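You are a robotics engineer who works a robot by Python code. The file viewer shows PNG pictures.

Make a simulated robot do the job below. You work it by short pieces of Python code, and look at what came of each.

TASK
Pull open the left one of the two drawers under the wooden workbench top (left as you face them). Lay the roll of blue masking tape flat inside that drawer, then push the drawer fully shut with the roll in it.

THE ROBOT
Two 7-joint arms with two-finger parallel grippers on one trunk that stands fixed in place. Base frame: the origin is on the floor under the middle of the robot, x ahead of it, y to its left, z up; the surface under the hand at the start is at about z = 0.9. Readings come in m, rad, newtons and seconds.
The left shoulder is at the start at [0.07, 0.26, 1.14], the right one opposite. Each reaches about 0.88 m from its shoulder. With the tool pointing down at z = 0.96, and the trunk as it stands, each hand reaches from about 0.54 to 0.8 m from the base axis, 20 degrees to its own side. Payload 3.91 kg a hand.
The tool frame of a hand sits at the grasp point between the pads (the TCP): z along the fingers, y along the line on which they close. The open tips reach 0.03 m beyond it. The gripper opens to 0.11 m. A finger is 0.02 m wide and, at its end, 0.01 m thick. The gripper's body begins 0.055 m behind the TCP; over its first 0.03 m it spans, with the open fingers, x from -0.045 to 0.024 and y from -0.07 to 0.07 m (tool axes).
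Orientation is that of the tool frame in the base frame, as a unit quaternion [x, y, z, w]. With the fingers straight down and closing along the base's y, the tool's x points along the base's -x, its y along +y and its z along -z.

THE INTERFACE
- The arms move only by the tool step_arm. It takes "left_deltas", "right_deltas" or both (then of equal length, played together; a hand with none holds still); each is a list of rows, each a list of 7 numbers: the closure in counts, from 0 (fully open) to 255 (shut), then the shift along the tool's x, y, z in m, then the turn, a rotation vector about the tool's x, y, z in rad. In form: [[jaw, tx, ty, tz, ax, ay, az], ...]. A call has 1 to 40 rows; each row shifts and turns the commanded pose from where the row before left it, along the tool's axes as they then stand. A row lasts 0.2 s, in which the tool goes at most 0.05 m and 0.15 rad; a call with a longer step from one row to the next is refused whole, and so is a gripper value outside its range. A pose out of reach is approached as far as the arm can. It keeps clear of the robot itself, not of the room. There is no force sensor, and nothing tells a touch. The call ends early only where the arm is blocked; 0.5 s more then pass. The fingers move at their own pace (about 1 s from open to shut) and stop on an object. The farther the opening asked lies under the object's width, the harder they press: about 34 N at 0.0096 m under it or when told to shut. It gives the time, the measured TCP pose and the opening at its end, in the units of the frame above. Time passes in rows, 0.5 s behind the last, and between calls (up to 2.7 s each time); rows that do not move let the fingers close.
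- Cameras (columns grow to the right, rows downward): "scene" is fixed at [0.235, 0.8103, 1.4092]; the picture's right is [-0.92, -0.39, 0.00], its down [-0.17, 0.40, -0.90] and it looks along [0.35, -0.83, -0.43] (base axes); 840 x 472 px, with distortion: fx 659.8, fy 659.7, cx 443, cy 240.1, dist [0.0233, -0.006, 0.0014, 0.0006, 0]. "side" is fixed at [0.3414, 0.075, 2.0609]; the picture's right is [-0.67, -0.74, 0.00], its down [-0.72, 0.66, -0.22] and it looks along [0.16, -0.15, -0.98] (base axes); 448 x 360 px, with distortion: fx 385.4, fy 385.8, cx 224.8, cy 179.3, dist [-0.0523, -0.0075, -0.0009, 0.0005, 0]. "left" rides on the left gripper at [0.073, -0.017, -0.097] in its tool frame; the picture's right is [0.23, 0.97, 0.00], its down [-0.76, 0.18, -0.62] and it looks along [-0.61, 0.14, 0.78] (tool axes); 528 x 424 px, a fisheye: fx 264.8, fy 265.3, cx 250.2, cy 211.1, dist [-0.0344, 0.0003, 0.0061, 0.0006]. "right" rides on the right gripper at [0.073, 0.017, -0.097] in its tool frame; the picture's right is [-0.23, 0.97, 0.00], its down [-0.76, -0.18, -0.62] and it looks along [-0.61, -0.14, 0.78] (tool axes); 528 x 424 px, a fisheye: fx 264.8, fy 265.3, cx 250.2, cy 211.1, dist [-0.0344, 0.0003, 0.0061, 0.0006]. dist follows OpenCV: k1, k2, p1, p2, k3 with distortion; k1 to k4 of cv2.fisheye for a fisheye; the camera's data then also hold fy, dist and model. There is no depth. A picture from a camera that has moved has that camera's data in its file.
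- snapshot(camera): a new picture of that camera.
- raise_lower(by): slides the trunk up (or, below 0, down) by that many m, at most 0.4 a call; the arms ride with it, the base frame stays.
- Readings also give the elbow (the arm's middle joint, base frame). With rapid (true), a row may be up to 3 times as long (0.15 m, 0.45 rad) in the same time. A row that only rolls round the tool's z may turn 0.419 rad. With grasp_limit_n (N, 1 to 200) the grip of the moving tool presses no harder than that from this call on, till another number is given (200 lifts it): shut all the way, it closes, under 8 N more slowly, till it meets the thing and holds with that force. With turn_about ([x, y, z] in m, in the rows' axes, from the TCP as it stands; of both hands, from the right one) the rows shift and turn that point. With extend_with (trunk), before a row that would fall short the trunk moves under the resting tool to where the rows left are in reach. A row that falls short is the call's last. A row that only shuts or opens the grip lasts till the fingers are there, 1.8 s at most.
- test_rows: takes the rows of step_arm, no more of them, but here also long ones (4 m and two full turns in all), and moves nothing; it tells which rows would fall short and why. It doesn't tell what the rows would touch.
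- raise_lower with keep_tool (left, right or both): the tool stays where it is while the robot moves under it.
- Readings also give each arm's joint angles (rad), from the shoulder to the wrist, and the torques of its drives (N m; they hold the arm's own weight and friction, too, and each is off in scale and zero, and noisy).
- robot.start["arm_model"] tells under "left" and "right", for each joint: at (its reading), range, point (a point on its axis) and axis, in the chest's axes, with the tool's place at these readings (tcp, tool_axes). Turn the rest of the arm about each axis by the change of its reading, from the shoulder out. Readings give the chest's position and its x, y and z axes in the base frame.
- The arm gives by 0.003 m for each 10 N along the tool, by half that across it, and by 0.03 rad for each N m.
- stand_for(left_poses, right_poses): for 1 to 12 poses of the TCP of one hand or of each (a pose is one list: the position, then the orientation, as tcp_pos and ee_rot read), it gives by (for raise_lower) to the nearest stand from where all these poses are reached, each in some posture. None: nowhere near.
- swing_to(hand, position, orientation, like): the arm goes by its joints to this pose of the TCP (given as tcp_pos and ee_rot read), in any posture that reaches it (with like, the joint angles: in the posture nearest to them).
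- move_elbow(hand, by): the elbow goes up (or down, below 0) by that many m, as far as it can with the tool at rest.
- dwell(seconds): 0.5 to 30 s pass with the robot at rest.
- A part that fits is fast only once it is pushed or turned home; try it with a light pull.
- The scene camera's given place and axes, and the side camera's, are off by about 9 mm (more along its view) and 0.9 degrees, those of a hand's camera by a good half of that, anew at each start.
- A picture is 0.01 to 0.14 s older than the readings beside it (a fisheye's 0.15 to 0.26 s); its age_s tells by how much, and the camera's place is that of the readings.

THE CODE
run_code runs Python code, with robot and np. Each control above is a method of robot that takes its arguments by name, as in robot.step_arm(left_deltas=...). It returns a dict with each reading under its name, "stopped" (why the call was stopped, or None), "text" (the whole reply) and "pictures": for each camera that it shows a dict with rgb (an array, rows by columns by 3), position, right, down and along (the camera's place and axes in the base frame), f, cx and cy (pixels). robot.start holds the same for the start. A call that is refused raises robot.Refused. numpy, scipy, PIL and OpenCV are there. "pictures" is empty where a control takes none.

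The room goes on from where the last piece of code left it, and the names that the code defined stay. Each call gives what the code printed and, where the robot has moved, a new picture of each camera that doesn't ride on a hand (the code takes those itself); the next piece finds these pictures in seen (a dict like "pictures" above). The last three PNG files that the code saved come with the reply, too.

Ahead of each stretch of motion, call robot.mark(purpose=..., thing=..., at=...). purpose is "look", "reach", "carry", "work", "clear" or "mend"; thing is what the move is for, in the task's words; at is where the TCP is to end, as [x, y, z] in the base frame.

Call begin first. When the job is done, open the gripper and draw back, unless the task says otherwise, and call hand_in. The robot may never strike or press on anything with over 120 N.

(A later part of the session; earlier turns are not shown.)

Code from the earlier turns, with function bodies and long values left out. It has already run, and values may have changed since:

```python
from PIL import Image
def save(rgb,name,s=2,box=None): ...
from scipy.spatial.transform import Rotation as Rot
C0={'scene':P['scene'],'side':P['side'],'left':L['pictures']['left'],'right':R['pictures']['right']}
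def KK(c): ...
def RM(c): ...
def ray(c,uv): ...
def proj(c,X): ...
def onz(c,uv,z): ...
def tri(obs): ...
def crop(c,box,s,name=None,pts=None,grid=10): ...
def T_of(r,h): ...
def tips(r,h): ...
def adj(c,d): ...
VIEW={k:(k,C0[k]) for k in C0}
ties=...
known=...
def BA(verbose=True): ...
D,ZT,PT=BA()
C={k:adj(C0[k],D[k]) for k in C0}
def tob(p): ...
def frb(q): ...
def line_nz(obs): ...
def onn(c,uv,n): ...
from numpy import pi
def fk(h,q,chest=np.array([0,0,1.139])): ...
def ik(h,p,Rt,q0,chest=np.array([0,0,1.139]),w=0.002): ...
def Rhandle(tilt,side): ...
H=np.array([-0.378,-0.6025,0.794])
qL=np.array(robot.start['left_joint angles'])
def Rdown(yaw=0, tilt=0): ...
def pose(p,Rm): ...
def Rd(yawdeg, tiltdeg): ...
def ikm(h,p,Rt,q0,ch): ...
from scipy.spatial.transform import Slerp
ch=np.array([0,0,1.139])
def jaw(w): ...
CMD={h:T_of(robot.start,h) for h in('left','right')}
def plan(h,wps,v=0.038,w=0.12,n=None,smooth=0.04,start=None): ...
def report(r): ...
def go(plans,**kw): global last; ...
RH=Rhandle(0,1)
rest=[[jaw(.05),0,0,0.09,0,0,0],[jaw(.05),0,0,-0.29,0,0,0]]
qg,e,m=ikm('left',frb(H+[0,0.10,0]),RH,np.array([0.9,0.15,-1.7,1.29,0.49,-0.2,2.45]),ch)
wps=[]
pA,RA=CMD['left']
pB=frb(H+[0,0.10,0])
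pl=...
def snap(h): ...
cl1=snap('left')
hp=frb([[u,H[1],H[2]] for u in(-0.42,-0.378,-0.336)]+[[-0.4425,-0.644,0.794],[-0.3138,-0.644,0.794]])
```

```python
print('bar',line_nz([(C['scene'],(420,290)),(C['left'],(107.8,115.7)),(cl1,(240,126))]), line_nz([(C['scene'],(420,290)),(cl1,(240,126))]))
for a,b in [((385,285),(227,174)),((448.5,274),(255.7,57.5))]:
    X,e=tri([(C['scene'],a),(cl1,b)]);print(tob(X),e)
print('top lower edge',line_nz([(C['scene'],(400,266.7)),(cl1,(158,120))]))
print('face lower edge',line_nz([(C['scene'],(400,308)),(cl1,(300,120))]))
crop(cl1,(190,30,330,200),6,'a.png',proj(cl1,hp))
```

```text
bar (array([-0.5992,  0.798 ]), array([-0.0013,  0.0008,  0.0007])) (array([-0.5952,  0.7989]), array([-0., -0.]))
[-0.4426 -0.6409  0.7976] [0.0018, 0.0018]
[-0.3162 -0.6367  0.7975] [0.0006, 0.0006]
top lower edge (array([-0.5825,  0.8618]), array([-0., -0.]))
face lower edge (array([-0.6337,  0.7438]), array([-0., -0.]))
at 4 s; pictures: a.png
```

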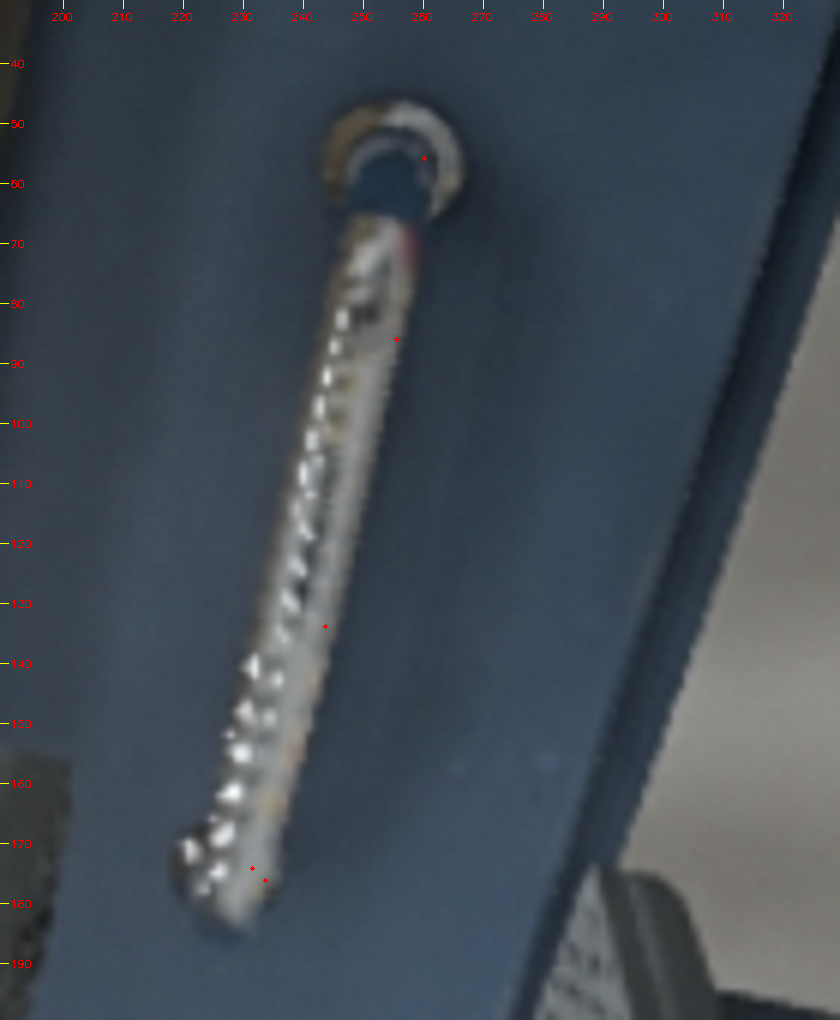

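```python
H=np.array([-0.379,-0.598,0.798]);G=H+[0,0.008,0]
robot.mark(purpose='reach',thing='handle of the left drawer',at=list(map(float,frb(G))))
pl=plan('left',[(frb(G),RH,jaw(0.04))],v=0.022)
pl[0].append([255,0,0,0,0,0,0])
r=go({'left':pl})
cl2=snap('left');crop(cl2,(0,0,528,424),2,'a.png',grid=40);
```

```text
stopped None t 6.2
left bench [-0.3781 -0.5887  0.7979] err [ 0.0009  0.0013 -0.0001] rot err [ 0.0013 -0.0028 -0.0005] grip 0.011 q [0.892, -0.075, -1.576, 0.82, 0.466, 0.009, 2.635] tau [13.13, -6.15, 5.7, 5.52, 0.82, 0.31, -0.28] elbow [-0.3992 -0.1161  0.9041]
right bench [-0.2282 -0.6135  1.1375] err [ 0.0002 -0.0001  0.    ] rot err [0. 0. 0.] grip 0.1099 q [2.314, 0.281, -2.29, 1.19, -1.457, 0.82, 2.258] tau [22.17, -0.61, 2.82, -5.5, 0.22, 0.35, -0.06] elbow [-0.0059 -0.4914  1.3807]
chest [-0.0006, 0.0003, 1.1421]
at 6 s; pictures: scene, side, a.png
```

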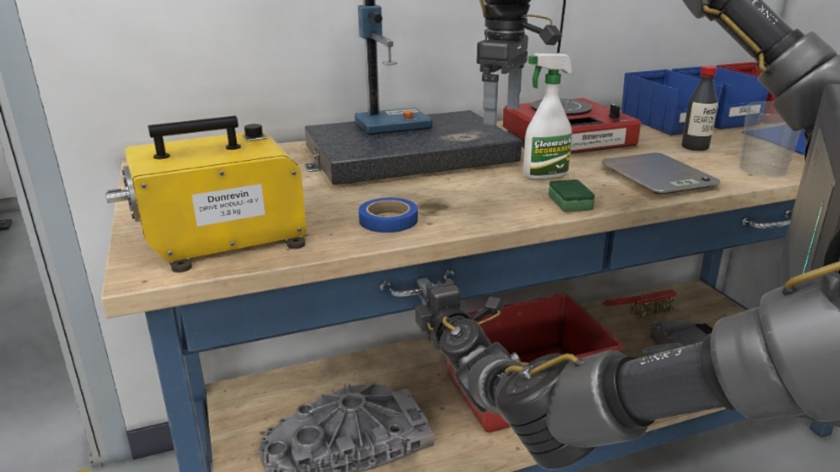

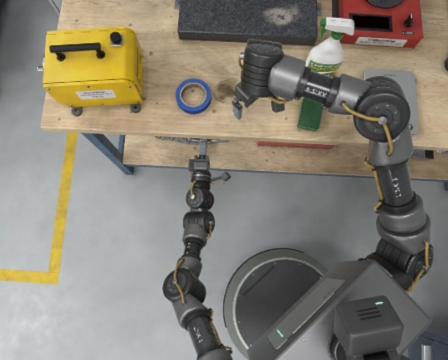

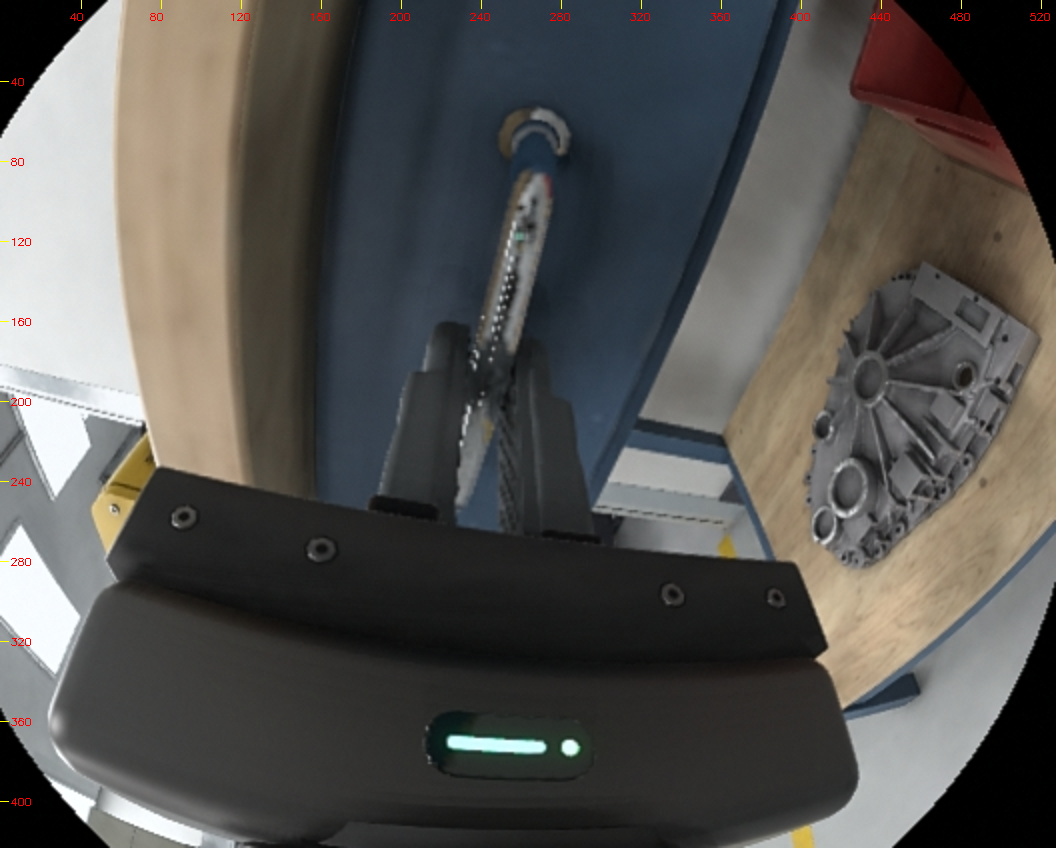

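```python
robot.mark(purpose='work',thing='left drawer',at=list(map(float,frb(G+[0,0.20,0]))))
pl=plan('left',[(frb(G+[0,0.20,0]),RH,255)],v=0.018)
r=go({'left':pl})
cl3=snap('left');crop(cl3,(0,0,528,424),2,'a.png',grid=40);
```

```text
stopped None t 9.3
left bench [-0.3779 -0.3894  0.7988] err [0.0011 0.0006 0.0008] rot err [-0.0026 -0.0022  0.0011] grip 0.0109 q [0.764, 0.449, -1.696, 1.691, 0.682, -0.234, 2.349] tau [9.69, 0.42, 6.6, 6.29, 0.86, 0.46, -0.13] elbow [-0.4999  0.0597  0.8798]
right bench [-0.2295 -0.6142  1.1374] err [-0.0011 -0.0008 -0.0001] rot err [0. 0. 0.] grip 0.1099 q [2.316, 0.279, -2.292, 1.187, -1.461, 0.824, 2.255] tau [21.45, -0.98, 2.58, -4.68, 0.17, 0.27, 0.02] elbow [-0.0081 -0.4919  1.3781]
chest [-0.0005, -0.0008, 1.1385]
at 9 s; pictures: scene, side, a.png
```

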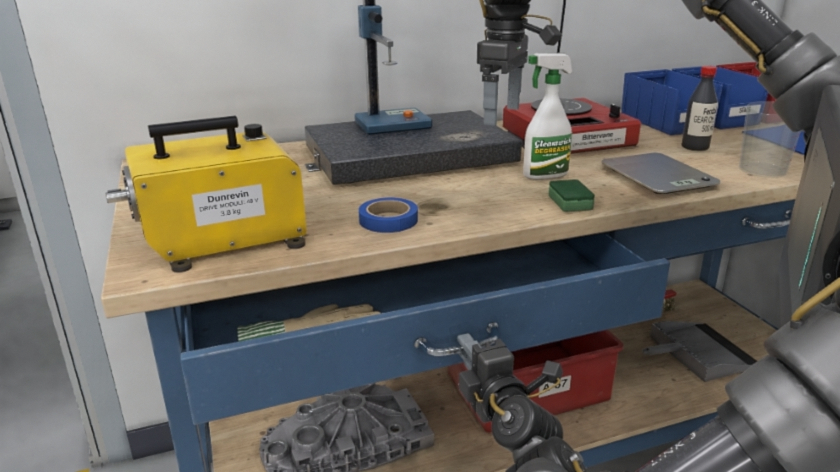

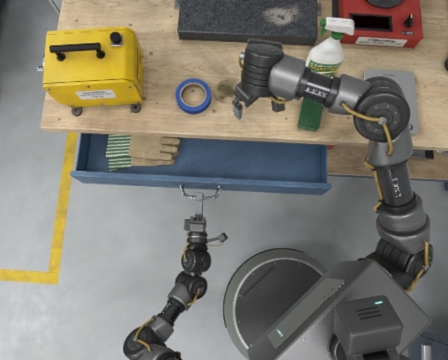

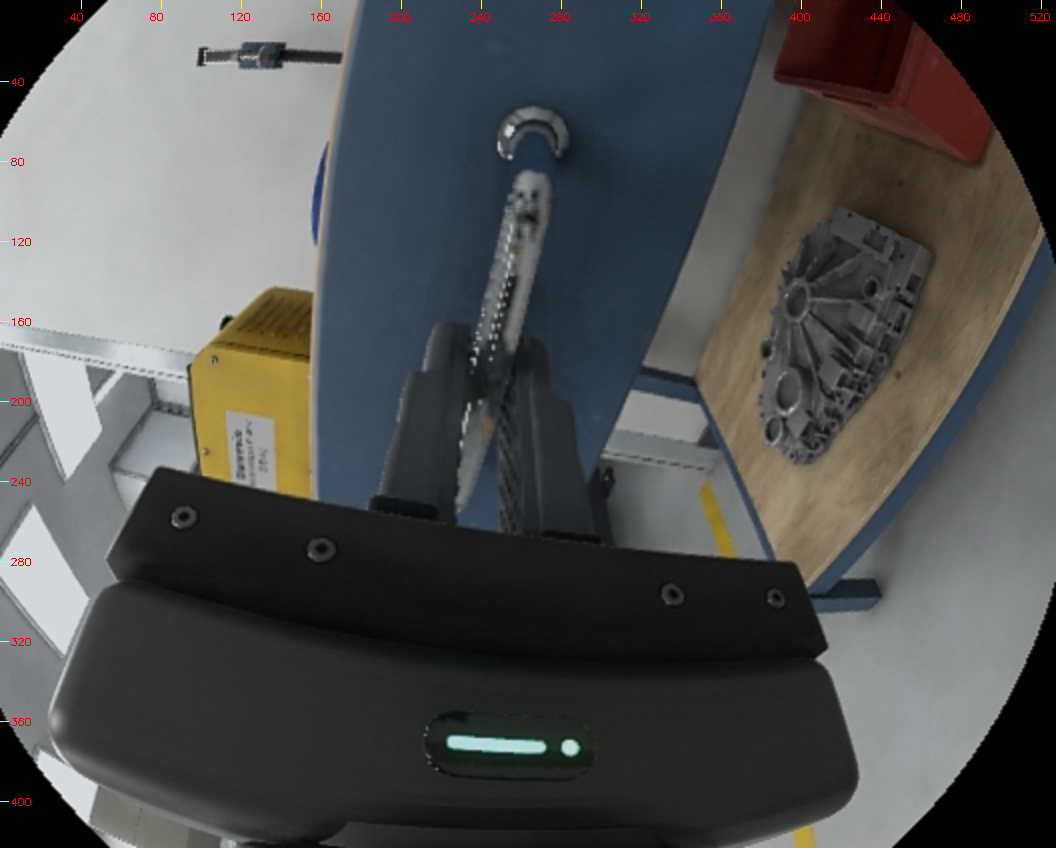

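```python
S={k:adj(seen[k],D[k]) for k in('scene','side')}
crop(S['side'],(60,110,350,215),5,'a.png')
crop(S['scene'],(160,270,420,430),5,'b.png')
crop(S['scene'],(480,210,700,340),6,'c.png');
```

```text
at 9 s; pictures: a.png, b.png, c.png
```

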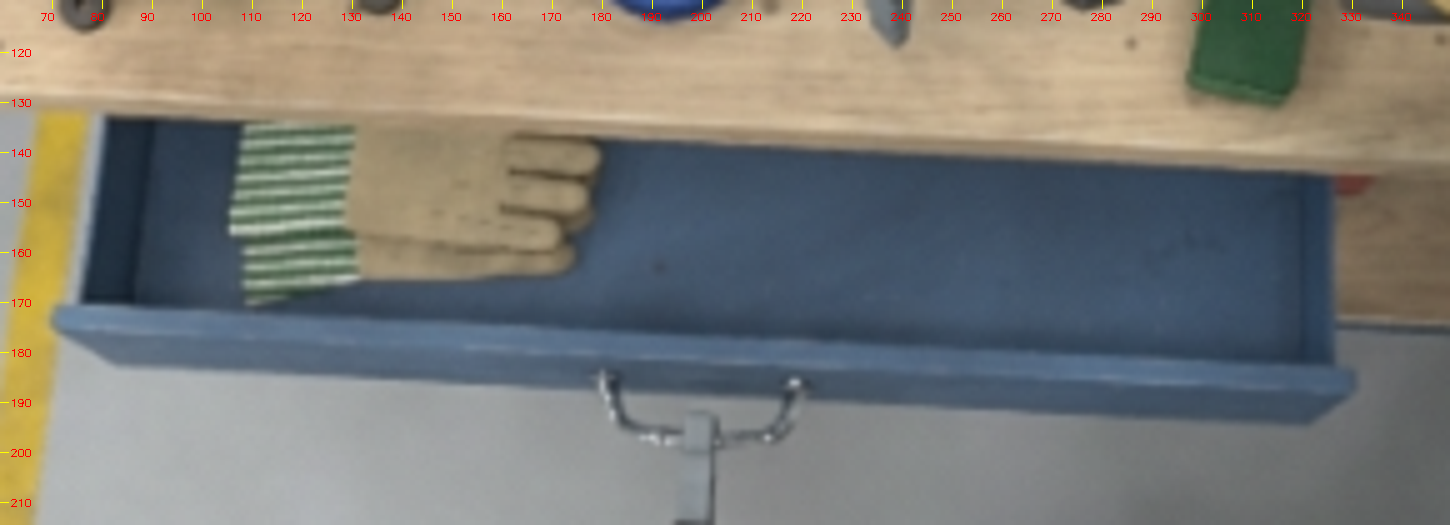

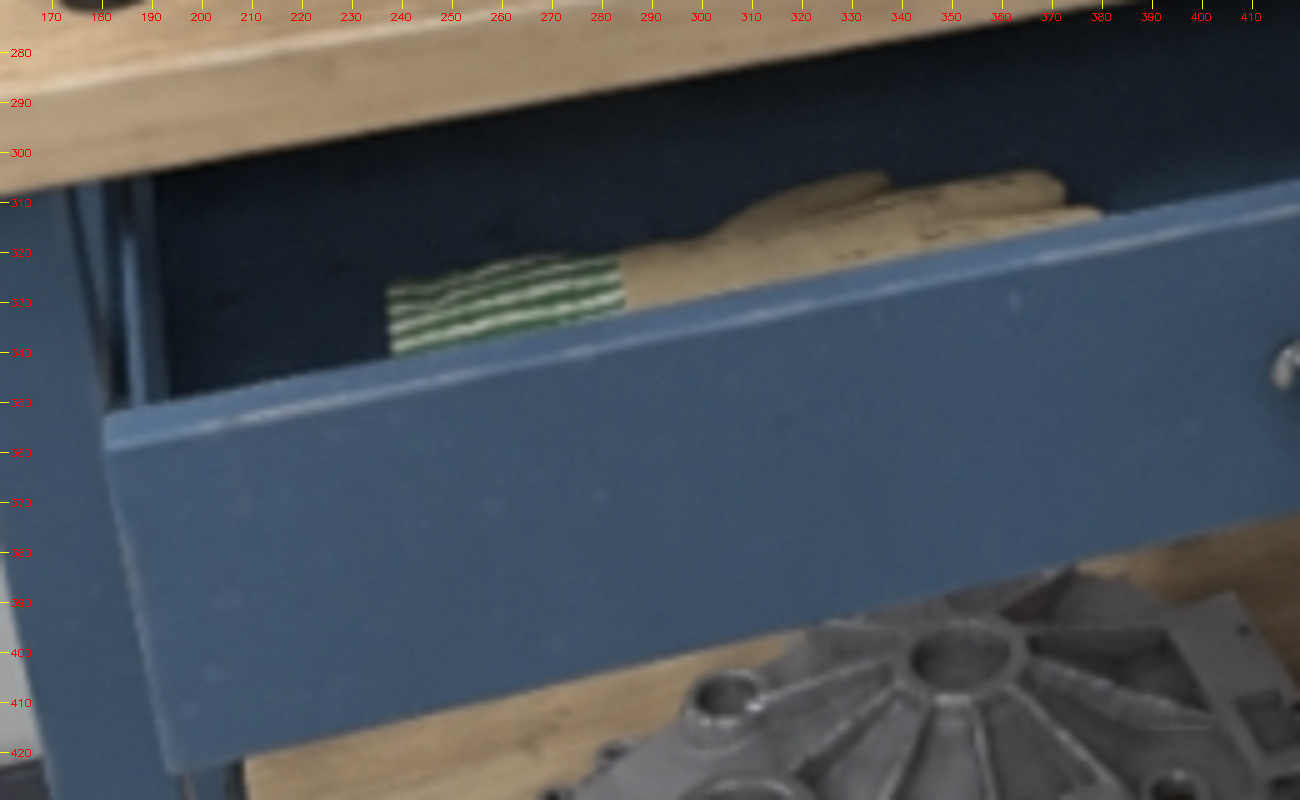

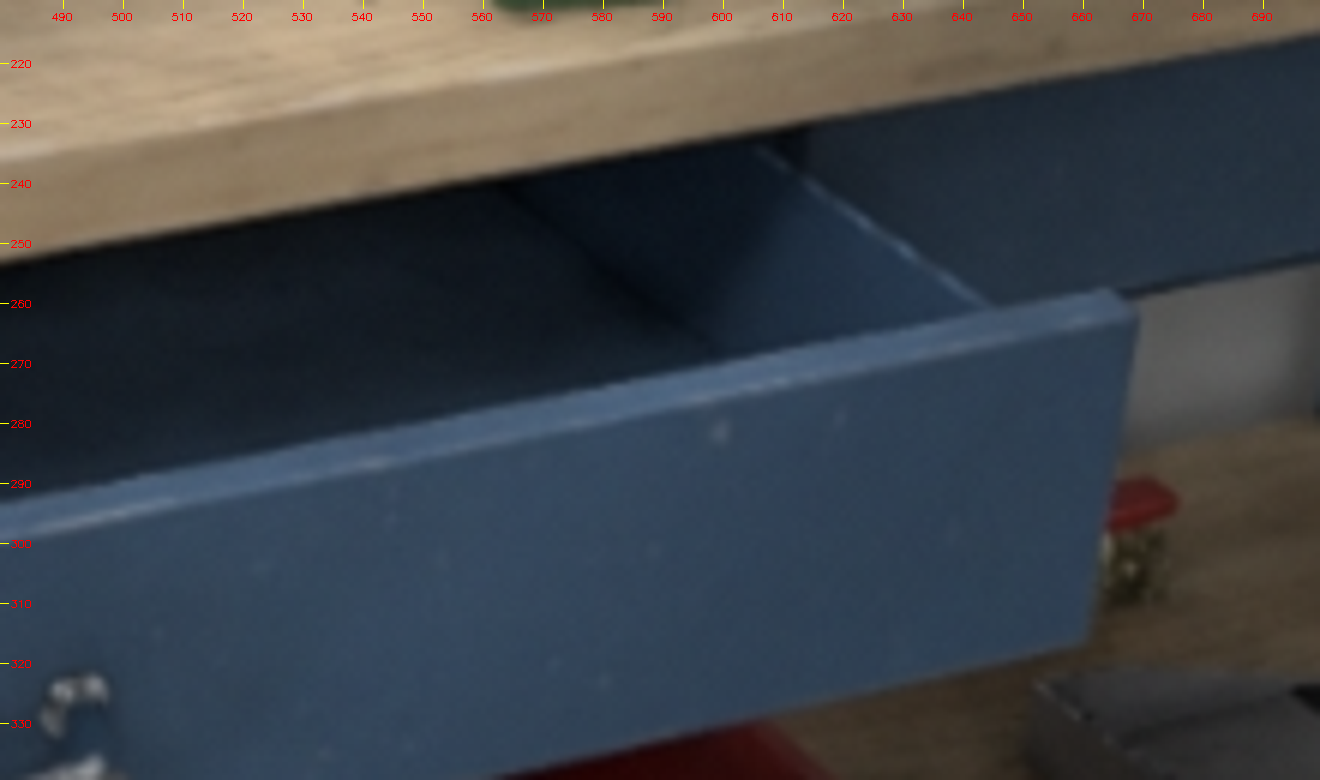

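```python
for nm,a,b in [('TL front',(180.5,359.3),(70,175)),('TL back',(180.5,352.5),(71.5,170.3)),('BL',(194,424.5),(83,182)),('TR front',(669.5,261.7),(331,187)),('TR back',(664,257.3),(330.3,183.2)),('BR',(660.5,316.7),(322,194.3)),('finger',(372,307),(180,141))]:
    X,e=tri([(S['scene'],a),(S['side'],b)]);print(nm,tob(X),e)
def line_uz(obs):
    A=[];b=[]
    for c,uv in obs:
        o,d=ray(c,uv);o=tob(o)[[0,2]];d=tob(d)[[0,2]];d/=np.linalg.norm(d);m=np.array([-d[1],d[0]]);A.append(m);b.append(m@o)
    return np.linalg.lstsq(np.array(A),np.array(b),rcond=None)[0]
print('right seam',line_uz([(S['scene'],(580,252.5)),(S['side'],(319.7,165))]))
print('right wall top',line_uz([(S['scene'],(625,247.3)),(S['side'],(326,165))]))
print('gloves',tob(onz(S['side'],(180,141),0.77)),tob(onz(S['side'],(174.5,162),0.76)))
im=crop(S['scene'],(480,210,700,340),6);Image.fromarray((255*(im/255.)**0.45).astype('uint8')).save('a.png')
```

```text
TL front [-0.7996 -0.4468  0.8508] [0.0008, 0.0008]
TL back [-0.798  -0.4629  0.8509] [0.002, 0.002]
BL [-0.7996 -0.4492  0.7309] [0.0003, 0.0003]
TR front [ 0.0428 -0.447   0.8512] [0.0005, 0.0005]
TR back [ 0.0393 -0.4586  0.8552] [0.0002, 0.0002]
BR [ 0.0429 -0.445   0.7337] [0.0, 0.0]
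finger [-0.4699 -0.6077  0.7701] [0.009, 0.009]
right seam [0.033  0.7435]
right wall top [0.0333 0.8273]
gloves [-0.4615 -0.6036  0.77  ] [-0.4764 -0.5297  0.76  ]
at 9 s; pictures: a.png
```

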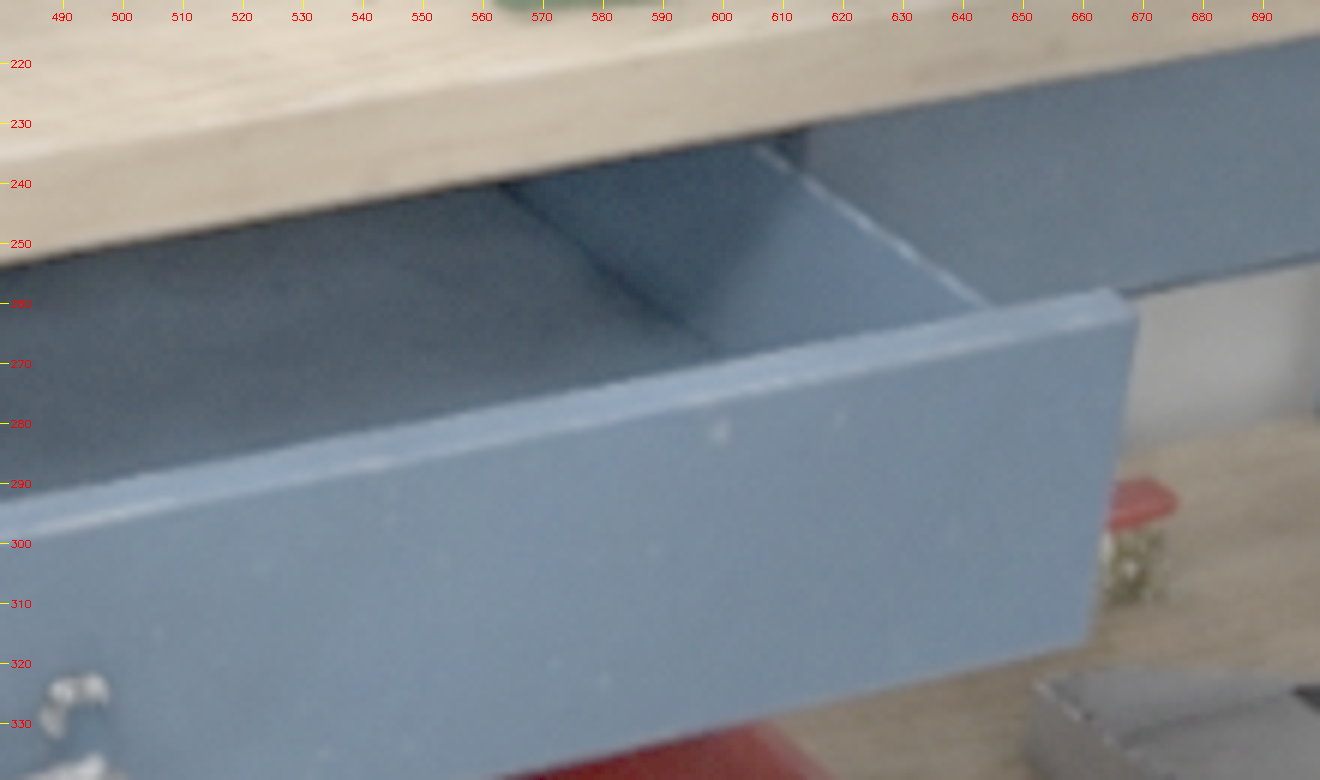

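```python
def unadj(c,d):
    c=dict(c);M2=RM(c);M=M2@Rot.from_rotvec(d[3:]).as_matrix().T
    c['position']=c['position']-M@d[:3];c['right'],c['down'],c['along']=M.T;return c
raw1,raw2,raw3=[unadj(c,D['left']) for c in(cl1,cl2,cl3)]
crop(cl1,(380,100,500,270),6,'a.png');crop(cl2,(400,120,520,290),6,'b.png');crop(cl3,(360,85,480,255),6,'c.png');
```

```text
at 9 s; pictures: a.png, b.png, c.png
```

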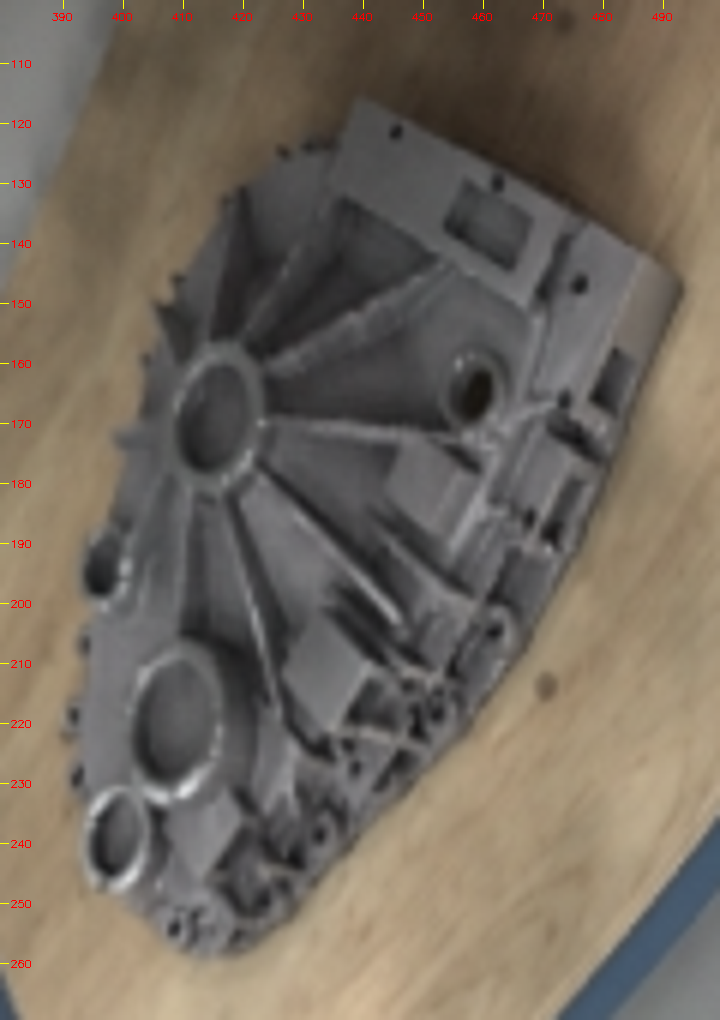

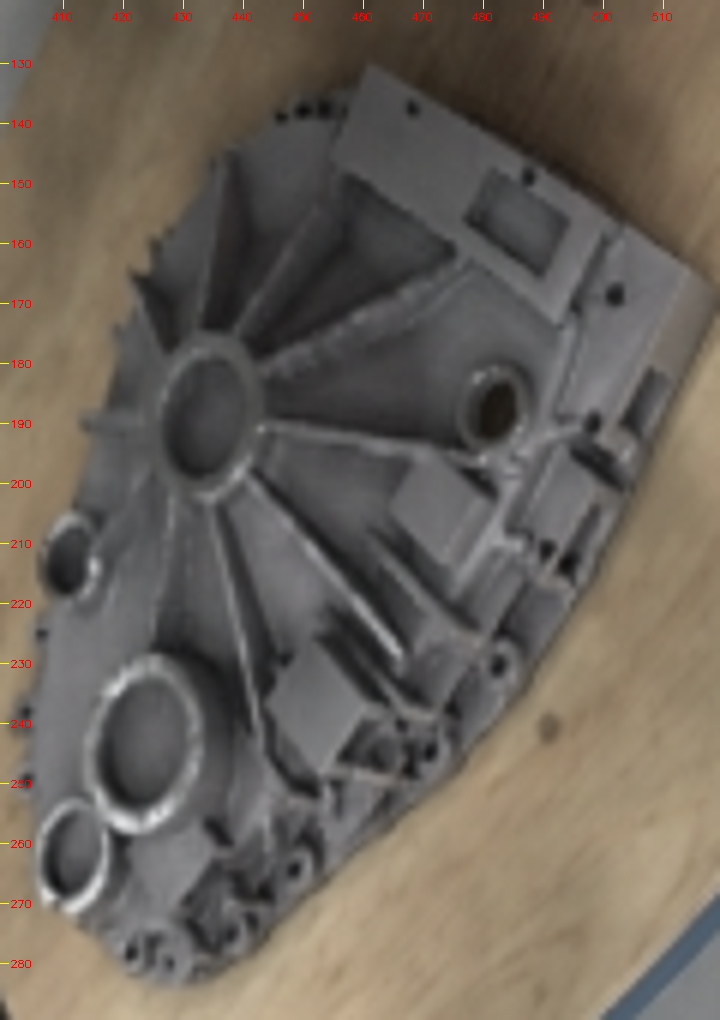

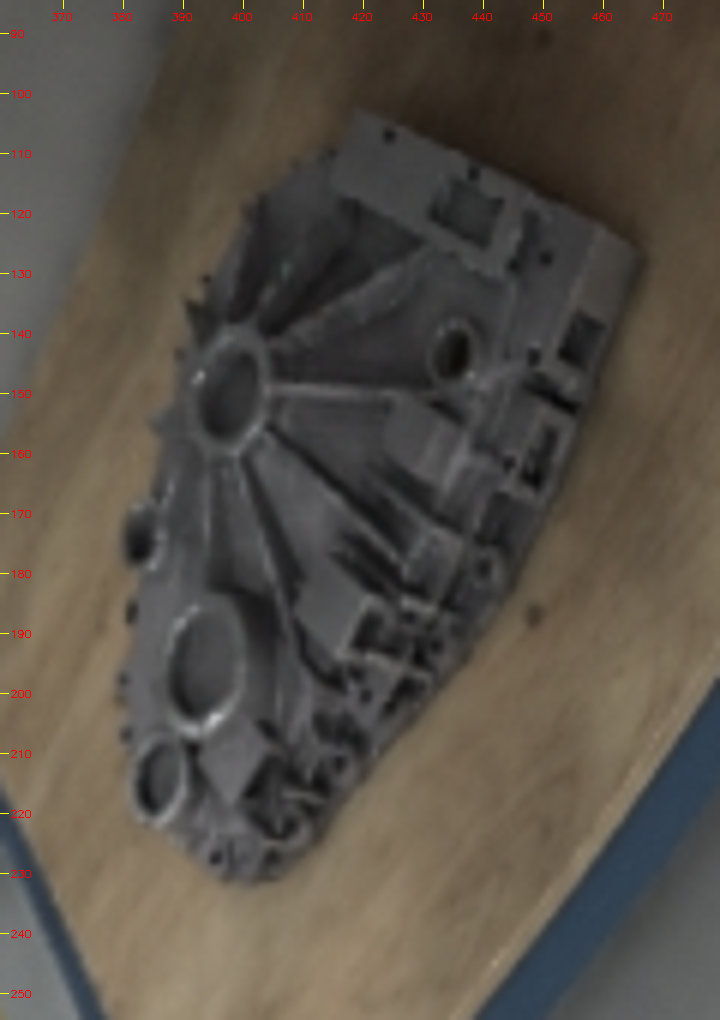

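```python
crop(C0['scene'],(255,375,455,472),7,'a.png');crop(cl3,(80,140,300,260),6,'b.png');crop(S['scene'],(405,310,565,410),8,'c.png',proj(S['scene'],tips(last,'left')));
print(proj(S['side'],tips(last,'left')),proj(S['scene'],tips(last,'left')))
```

```text
[[197.0298 192.0619]
 [203.0805 192.3362]
 [196.8296 191.4897]
 [202.927  191.7661]
 [197.2446 192.6756]
 [203.2451 192.9478]
 [197.4386 193.2298]
 [203.3938 193.5   ]] [[457.0541 338.1868]
 [468.4002 335.7106]
 [457.1427 332.9907]
 [468.5334 330.5368]
 [456.9584 343.8041]
 [468.2564 341.3041]
 [456.8714 348.9157]
 [468.1256 346.3942]]
at 9 s; pictures: a.png, b.png, c.png
```

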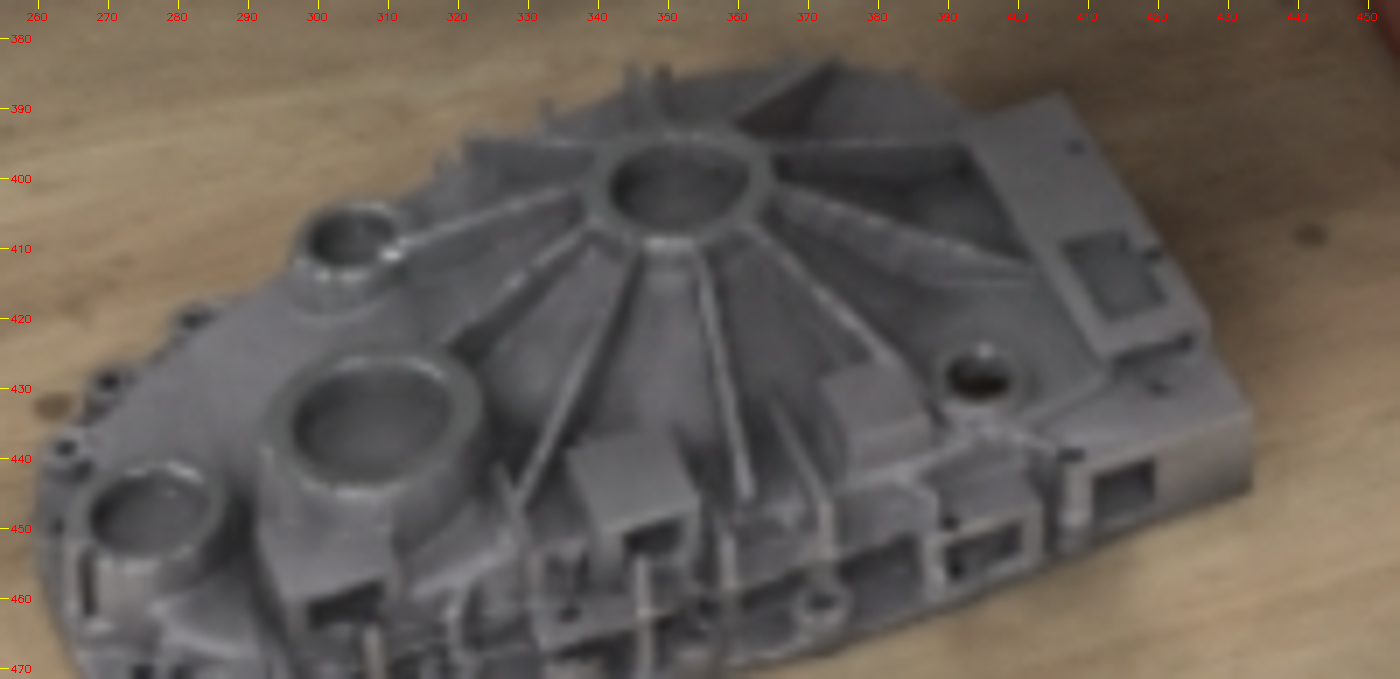

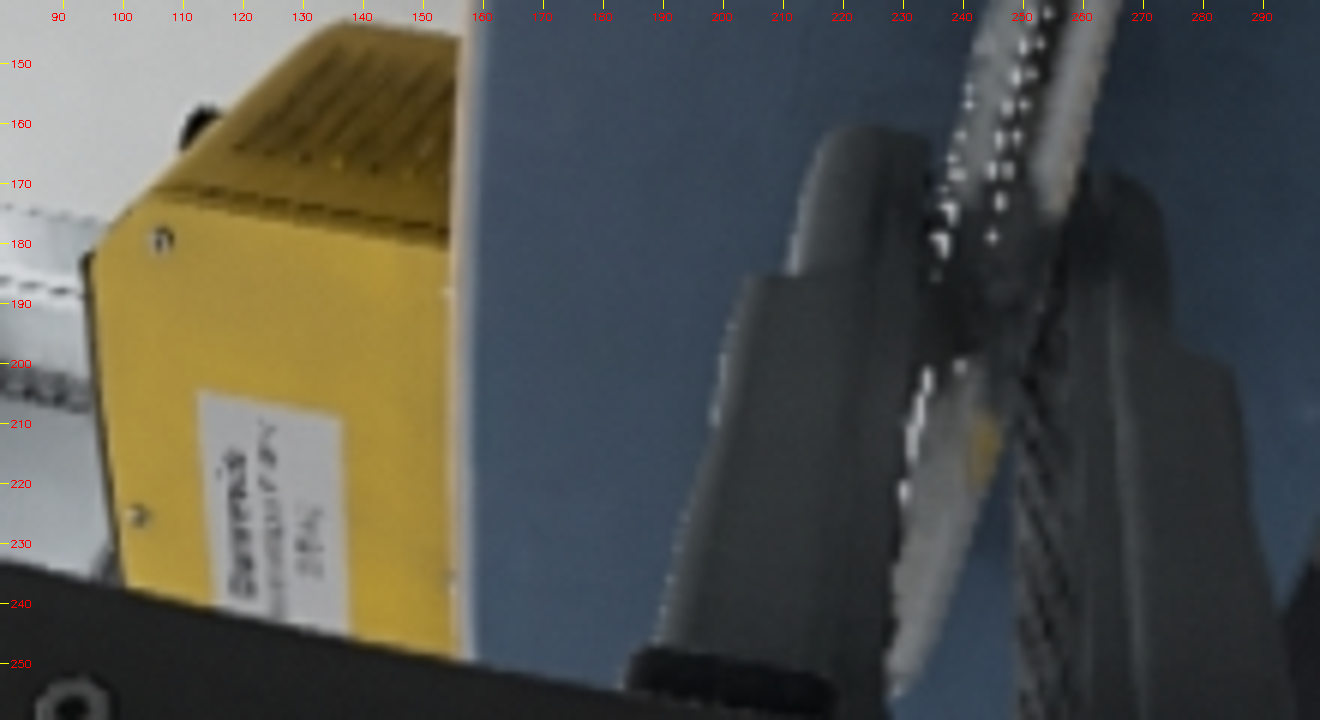

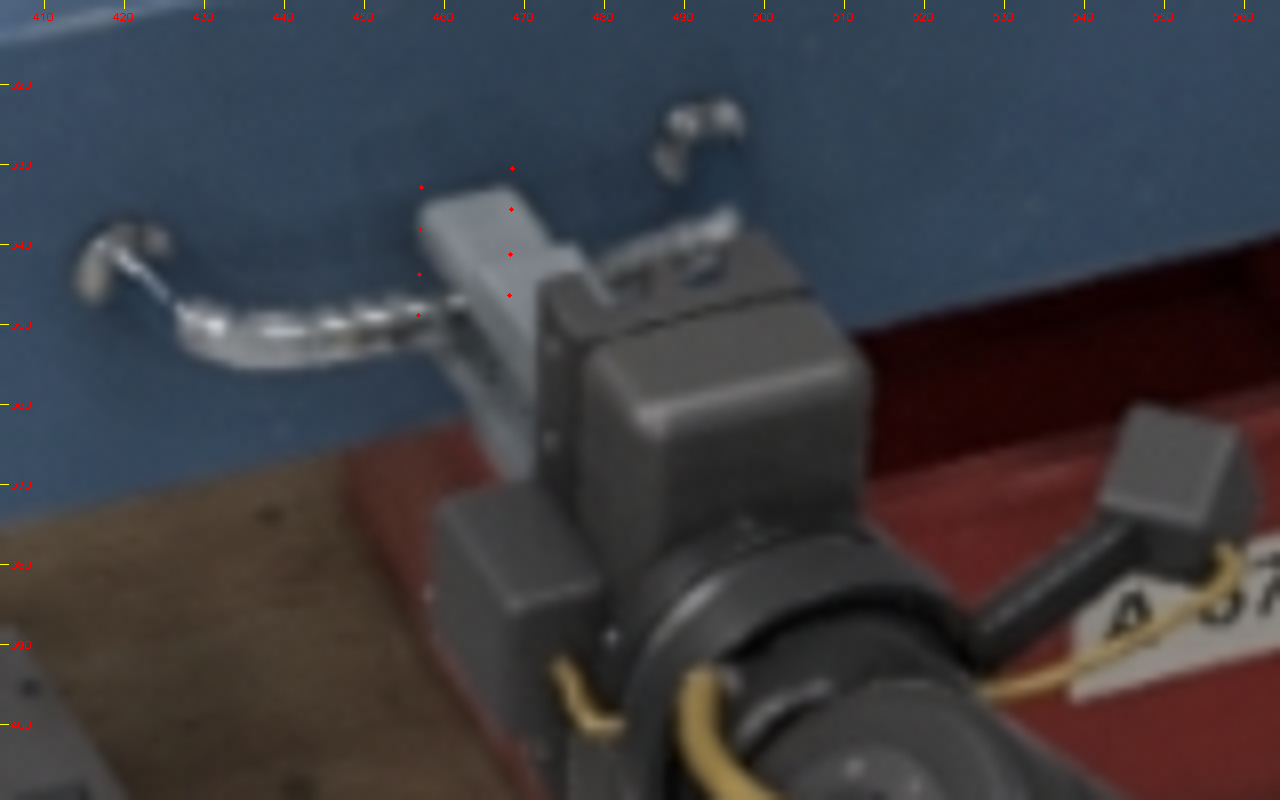

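```python
VIEW.update({'l1':('left',raw1),'l2':('left',raw2),'l3':('left',raw3)})
ties['hole'][1].update({'l1':(458.3,164.3),'l2':(482,187.5),'l3':(435.2,143)})
ties['ring'][1].update({'scene':(276,447.7),'l1':(398.8,239),'l2':(411.5,262),'l3':(386,214.5)})
ties['h2']=(None,{'scene':(408.2,395.4),'l1':(445.5,121.5),'l2':(468.2,137.5),'l3':(424.3,107)})
ties['h3']=(None,{'scene':(420,429.7),'l1':(476,146.7),'l2':(502,168.5),'l3':(450.4,127.3),'left':(125.7,94)})
ties['hub']=(None,{'scene':(351.6,401.2),'l1':(415.7,169),'l2':(434,188.8),'l3':(398,149.6)})
ties['k1'][1].update({'l1':(473.5,103),'l3':(450,91)})
ties['k2']=(None,{'l1':(470.6,214),'l2':(490.8,240.8),'l3':(448.6,187),'side':(194.5,147.7)})
ties['s1']=(None,{'scene':(293.3,172.8),'side':(129.5,86.5),'l3':(106.3,179.5),'l1':(79.5,216),'l2':(57,254.5)})
ties['s2']=(None,{'scene':(221.3,173.3),'side':(88,86.2),'l3':(102.8,225.3)})
ties['pr']=(None,{'scene':(448.5,274),'l1':(255,56.8),'l2':(267,69)})
ties['pr2']=(None,{'scene':(492,327.3),'side':(218.7,186),'l3':(266.5,68.5)})
t3=tips(last,'left')
known+= [('side',(t3[2]+t3[3])/2,(200,191.8),0.7),('scene',(t3[2]+t3[3])/2,(462.3,333),1.2)]
D,ZT,PT=BA()
for k in PT: print(k,tob(PT[k]))
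C={k:adj(C0[k],D[k]) for k in C0};S={k:adj(seen[k],D[k]) for k in('scene','side')}
tc,e=tri([(C['scene'],(387.7,208)),(C['side'],(192.8,94.3)),(C['left'],(62.7,179.2)),(C['right'],(315.8,207.8))]);print('tape',tc,tob(tc),e)
for nm,a,b in [('TL front',(180.5,359.3),(70,175)),('TL back',(180.5,352.5),(71.5,170.3)),('BL',(194,424.5),(83,182)),('TR front',(669.5,261.7),(331,187)),('TR back',(664,257.3),(330.3,183.2)),('BR',(660.5,316.7),(322,194.3))]:
    X,e=tri([(S['scene'],a),(S['side'],b)]);print(nm,tob(X),e)
print('right seam',line_uz([(S['scene'],(580,252.5)),(S['side'],(319.7,165))]))
print(tob([onz(C['scene'],uv,ZT) for uv in [(300,264.5),(420,245),(600,215.5)]]))
```

```text
yi left [ 0.2706 -1.3589]
s1 l3 [ 1.3012 -0.6595]
pr l1 [-1.4071  0.0087]
known left [0.1762 1.1333]
known right [1.0784 0.55  ]
known scene [1.4515 0.2468]
known scene [1.3091 1.3172]
57.90279862413644 [[ 0.0021 -0.0009  0.0103  0.0029 -0.0078 -0.007 ]
 [ 0.0079  0.0025  0.011  -0.0016  0.0001 -0.003 ]
 [ 0.0034  0.0002 -0.0085  0.0037  0.0011  0.0052]
 [ 0.0033  0.0034  0.0041 -0.0121 -0.0072  0.0032]] top 0.8992986603056939
A [-0.3439 -0.6694  0.8992]
B [-0.4158 -0.736   0.8993]
C [-0.5275 -0.6877  0.8993]
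D [-0.8386 -0.6199  0.8995]
E [-0.1137 -0.6554  0.8993]
F [ 0.0837 -0.6681  0.8992]
G [ 0.0792 -0.7277  0.8993]
f1 [-0.7827 -0.647   0.9094]
f2 [-0.594  -0.6666  0.909 ]
yo [-1.1514 -0.0478 -0.    ]
yi [-1.2153 -0.1079  0.0004]
btn [ 0.2733 -0.6404  0.9192]
hole [-0.3833 -0.8136  0.3011]
k1 [-0.2274 -0.9013  0.2478]
ring [-0.6617 -0.8626  0.2912]
h2 [-0.3146 -0.9174  0.3031]
h3 [-0.3224 -0.8021  0.2859]
hub [-0.4653 -0.9089  0.3344]
k2 [-0.4603 -0.743   0.2446]
s1 [-0.5851 -0.6777  1.028 ]
s2 [-0.6992 -0.664   1.0468]
pr [-0.3158 -0.6413  0.7996]
pr2 [-0.3165 -0.4427  0.8004]
tape [ 0.7942 -0.2109  0.9225] [-0.4112 -0.7114  0.9225] [0.0018, 0.0008, 0.0008, 0.0018]
TL front [-0.7957 -0.4459  0.8567] [0.0007, 0.0007]
TL back [-0.7942 -0.4619  0.8568] [0.0018, 0.0018]
BL [-0.7956 -0.4483  0.7391] [0.0002, 0.0002]
TR front [ 0.0397 -0.4479  0.8541] [0.0003, 0.0003]
TR back [ 0.0363 -0.4594  0.8582] [0.0006, 0.0006]
BR [ 0.0393 -0.446   0.7382] [0.0009, 0.0009]
right seam [0.0297 0.7495]
[[-0.6009 -0.5893  0.8993]
 [-0.3913 -0.5876  0.8993]
 [-0.0222 -0.5863  0.8993]]
at 9 s; pictures: none, as the robot has not moved
```

```python
OPEN=0.275
robot.mark(purpose='work',thing='left drawer',at=list(map(float,frb(G+[0,OPEN,0]))))
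pl=plan('left',[(frb(G+[0,OPEN,0]),RH,255)],v=0.014)
r=go({'left':pl})
cl4=snap('left');crop(cl4,(0,0,528,424),2,'a.png',grid=40);
```

```text
stopped None t 11.3
left bench [-0.3778 -0.3163  0.7975] err [ 0.0012 -0.0013 -0.0005] rot err [-0.0026 -0.0022  0.0011] grip 0.0109 q [0.695, 0.604, -1.738, 1.881, 0.761, -0.202, 2.244] tau [8.6, 2.05, 6.14, 7.82, 0.73, 0.63, -0.1] elbow [-0.5153  0.121   0.8859]
right bench [-0.23   -0.6142  1.1373] err [-0.0016 -0.0007 -0.0002] rot err [-0.     0.002 -0.   ] grip 0.1099 q [2.314, 0.281, -2.29, 1.189, -1.461, 0.822, 2.257] tau [22.57, -1.2, 3.3, -5.25, 0.01, 0.27, -0.1] elbow [-0.0088 -0.4939  1.3742]
chest [0.001, -0.0005, 1.1405]
at 11 s; pictures: scene, side, a.png
```

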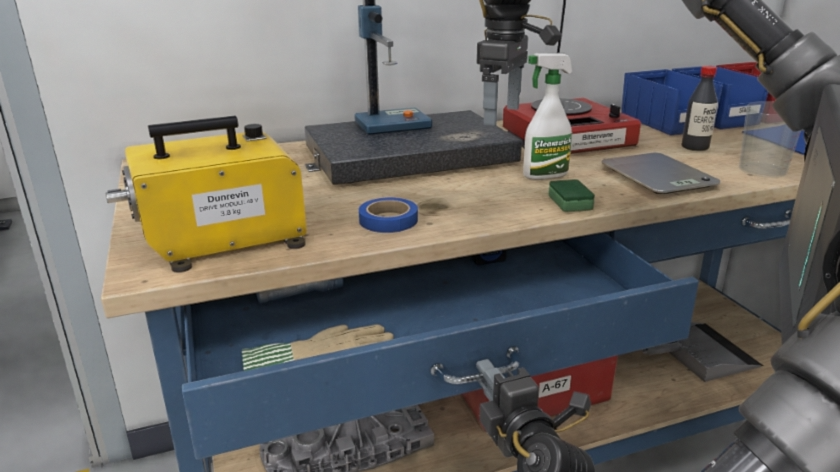

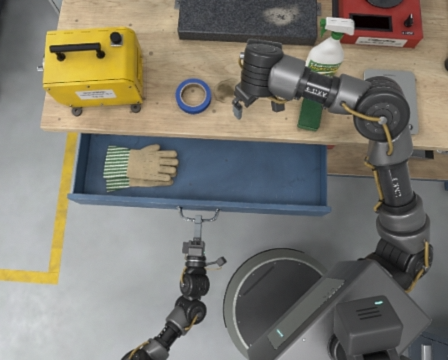

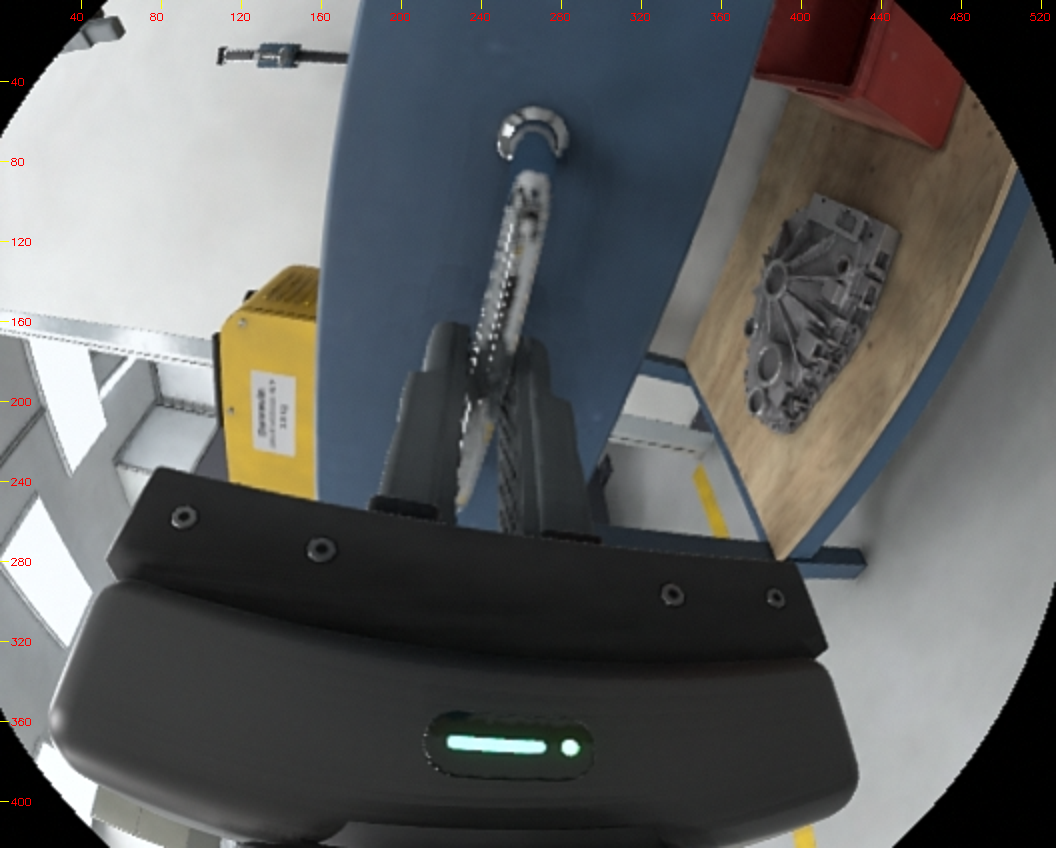

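```python
S={k:adj(seen[k],D[k]) for k in('scene','side')}
print('front inner edge',tob(onz(S['side'],(260,203),0.857)),'bench edge',tob(onz(S['side'],(260,138),0.88)))
TILT=24
RG=Rd(24,TILT);RP=Rd(40,TILT)
def grip_for(center,Rm,zs):   # zs: surface height
    p=np.array([center[0],center[1],zs+0.015])+0.047*Rm[:,1];return p-0.021*Rm[:,2]
pg=grip_for(tc,RG,0.8995);pre=pg-0.06*RG[:,2]
pp=grip_for(frb([-0.31,-0.53,0]),RP,0.749)
print(pg,tob(pg),tob(pp))
def box(x,y,z,n=5): return np.array([[a,b,c] for a in np.linspace(*x,n) for b in np.linspace(*y,n) for c in np.linspace(*z,n)])
def cyl(r,z0,z1): return np.array([[r*np.cos(a),r*np.sin(a),z] for a in np.linspace(0,2*pi,16) for z in np.linspace(z0,z1,8)])
parts={'fing':box((-.01,.01),(-.04,.04),(-.055,.03)),'body':box((-.026,.026),(-.06,.06),(-.125,-.055),8),'side':box((-.047,0),(-.035,.035),(-.125,-.06)),
 'cam':box((.06,.1),(0,.037),(-.125,-.085)),'wrist':cyl(0.05,-.125,-.16),'drum':cyl(0.07,-.15,-.24)}
ring_t=(np.array([[tc[0]+0.057*np.cos(a),tc[1]+0.057*np.sin(a),z] for a in np.linspace(0,2*pi,36) for z in(0.8995,0.9235)])-pg)@RG
def dbox(Q,lo,hi): return np.linalg.norm(np.maximum(0,np.maximum(np.array(lo)-Q,Q-np.array(hi))),axis=1).min()
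def clear(path,tape=True):
    out={}
    for k,v in list(parts.items())+([('tape',ring_t)] if tape else []):
        a=b=9
        for p,Rm in path:
            Q=tob(v@Rm.T+p);a=min(a,dbox(Q,[-.9,-1.3,.862],[1,-.586,.8995]));b=min(b,dbox(Q,[-.8,-.662+OPEN,.738],[.04,-.644+OPEN,.857]))
        out[k]=(round(a,3),round(b,3))
    return out
p1=plan('right',[(pre,RG,jaw(.05))])
p2=plan('right',[(pg,RG,jaw(.05))],start=p1[1][-1],v=0.03)
bp=tob(pp)
way=[(pg+[-0.005,0,0.055],RG,255),(frb([bp[0]-0.015,-0.455,0.985]),RP,255),(frb([bp[0],-0.455,0.875]),RP,255),(frb([bp[0],bp[1],0.825]),RP,255)]
p3=plan('right',way,start=p2[1][-1],v=0.03,smooth=0.03)
p4=plan('right',[(pp,RP,255)],start=p3[1][-1],v=0.03)
print(len(p1[0]),len(p2[0]),len(p3[0]),len(p4[0]))
print(clear(p3[1][4:]+p4[1]))
print(robot.test_rows(right_deltas=p1[0]+p2[0]+p3[0]+p4[0])['text'])
```

```text
front inner edge [-0.1845 -0.3853  0.857 ] bench edge [-0.1924 -0.5907  0.88  ]
[ 0.7673 -0.1714  0.9337] [-0.4202 -0.6645  0.9337] [-0.3057 -0.4824  0.7832]
9 4 18 4
{'fing': (np.float64(0.056), np.float64(0.032)), 'body': (np.float64(0.044), np.float64(0.03)), 'side': (np.float64(0.067), np.float64(0.058)), 'cam': (np.float64(0.112), np.float64(0.045)), 'wrist': (np.float64(0.058), np.float64(0.054)), 'drum': (np.float64(0.046), np.float64(0.056)), 'tape': (np.float64(0.022), np.float64(0.06))}
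every row is in reach
at 11 s; pictures: scene, side
```

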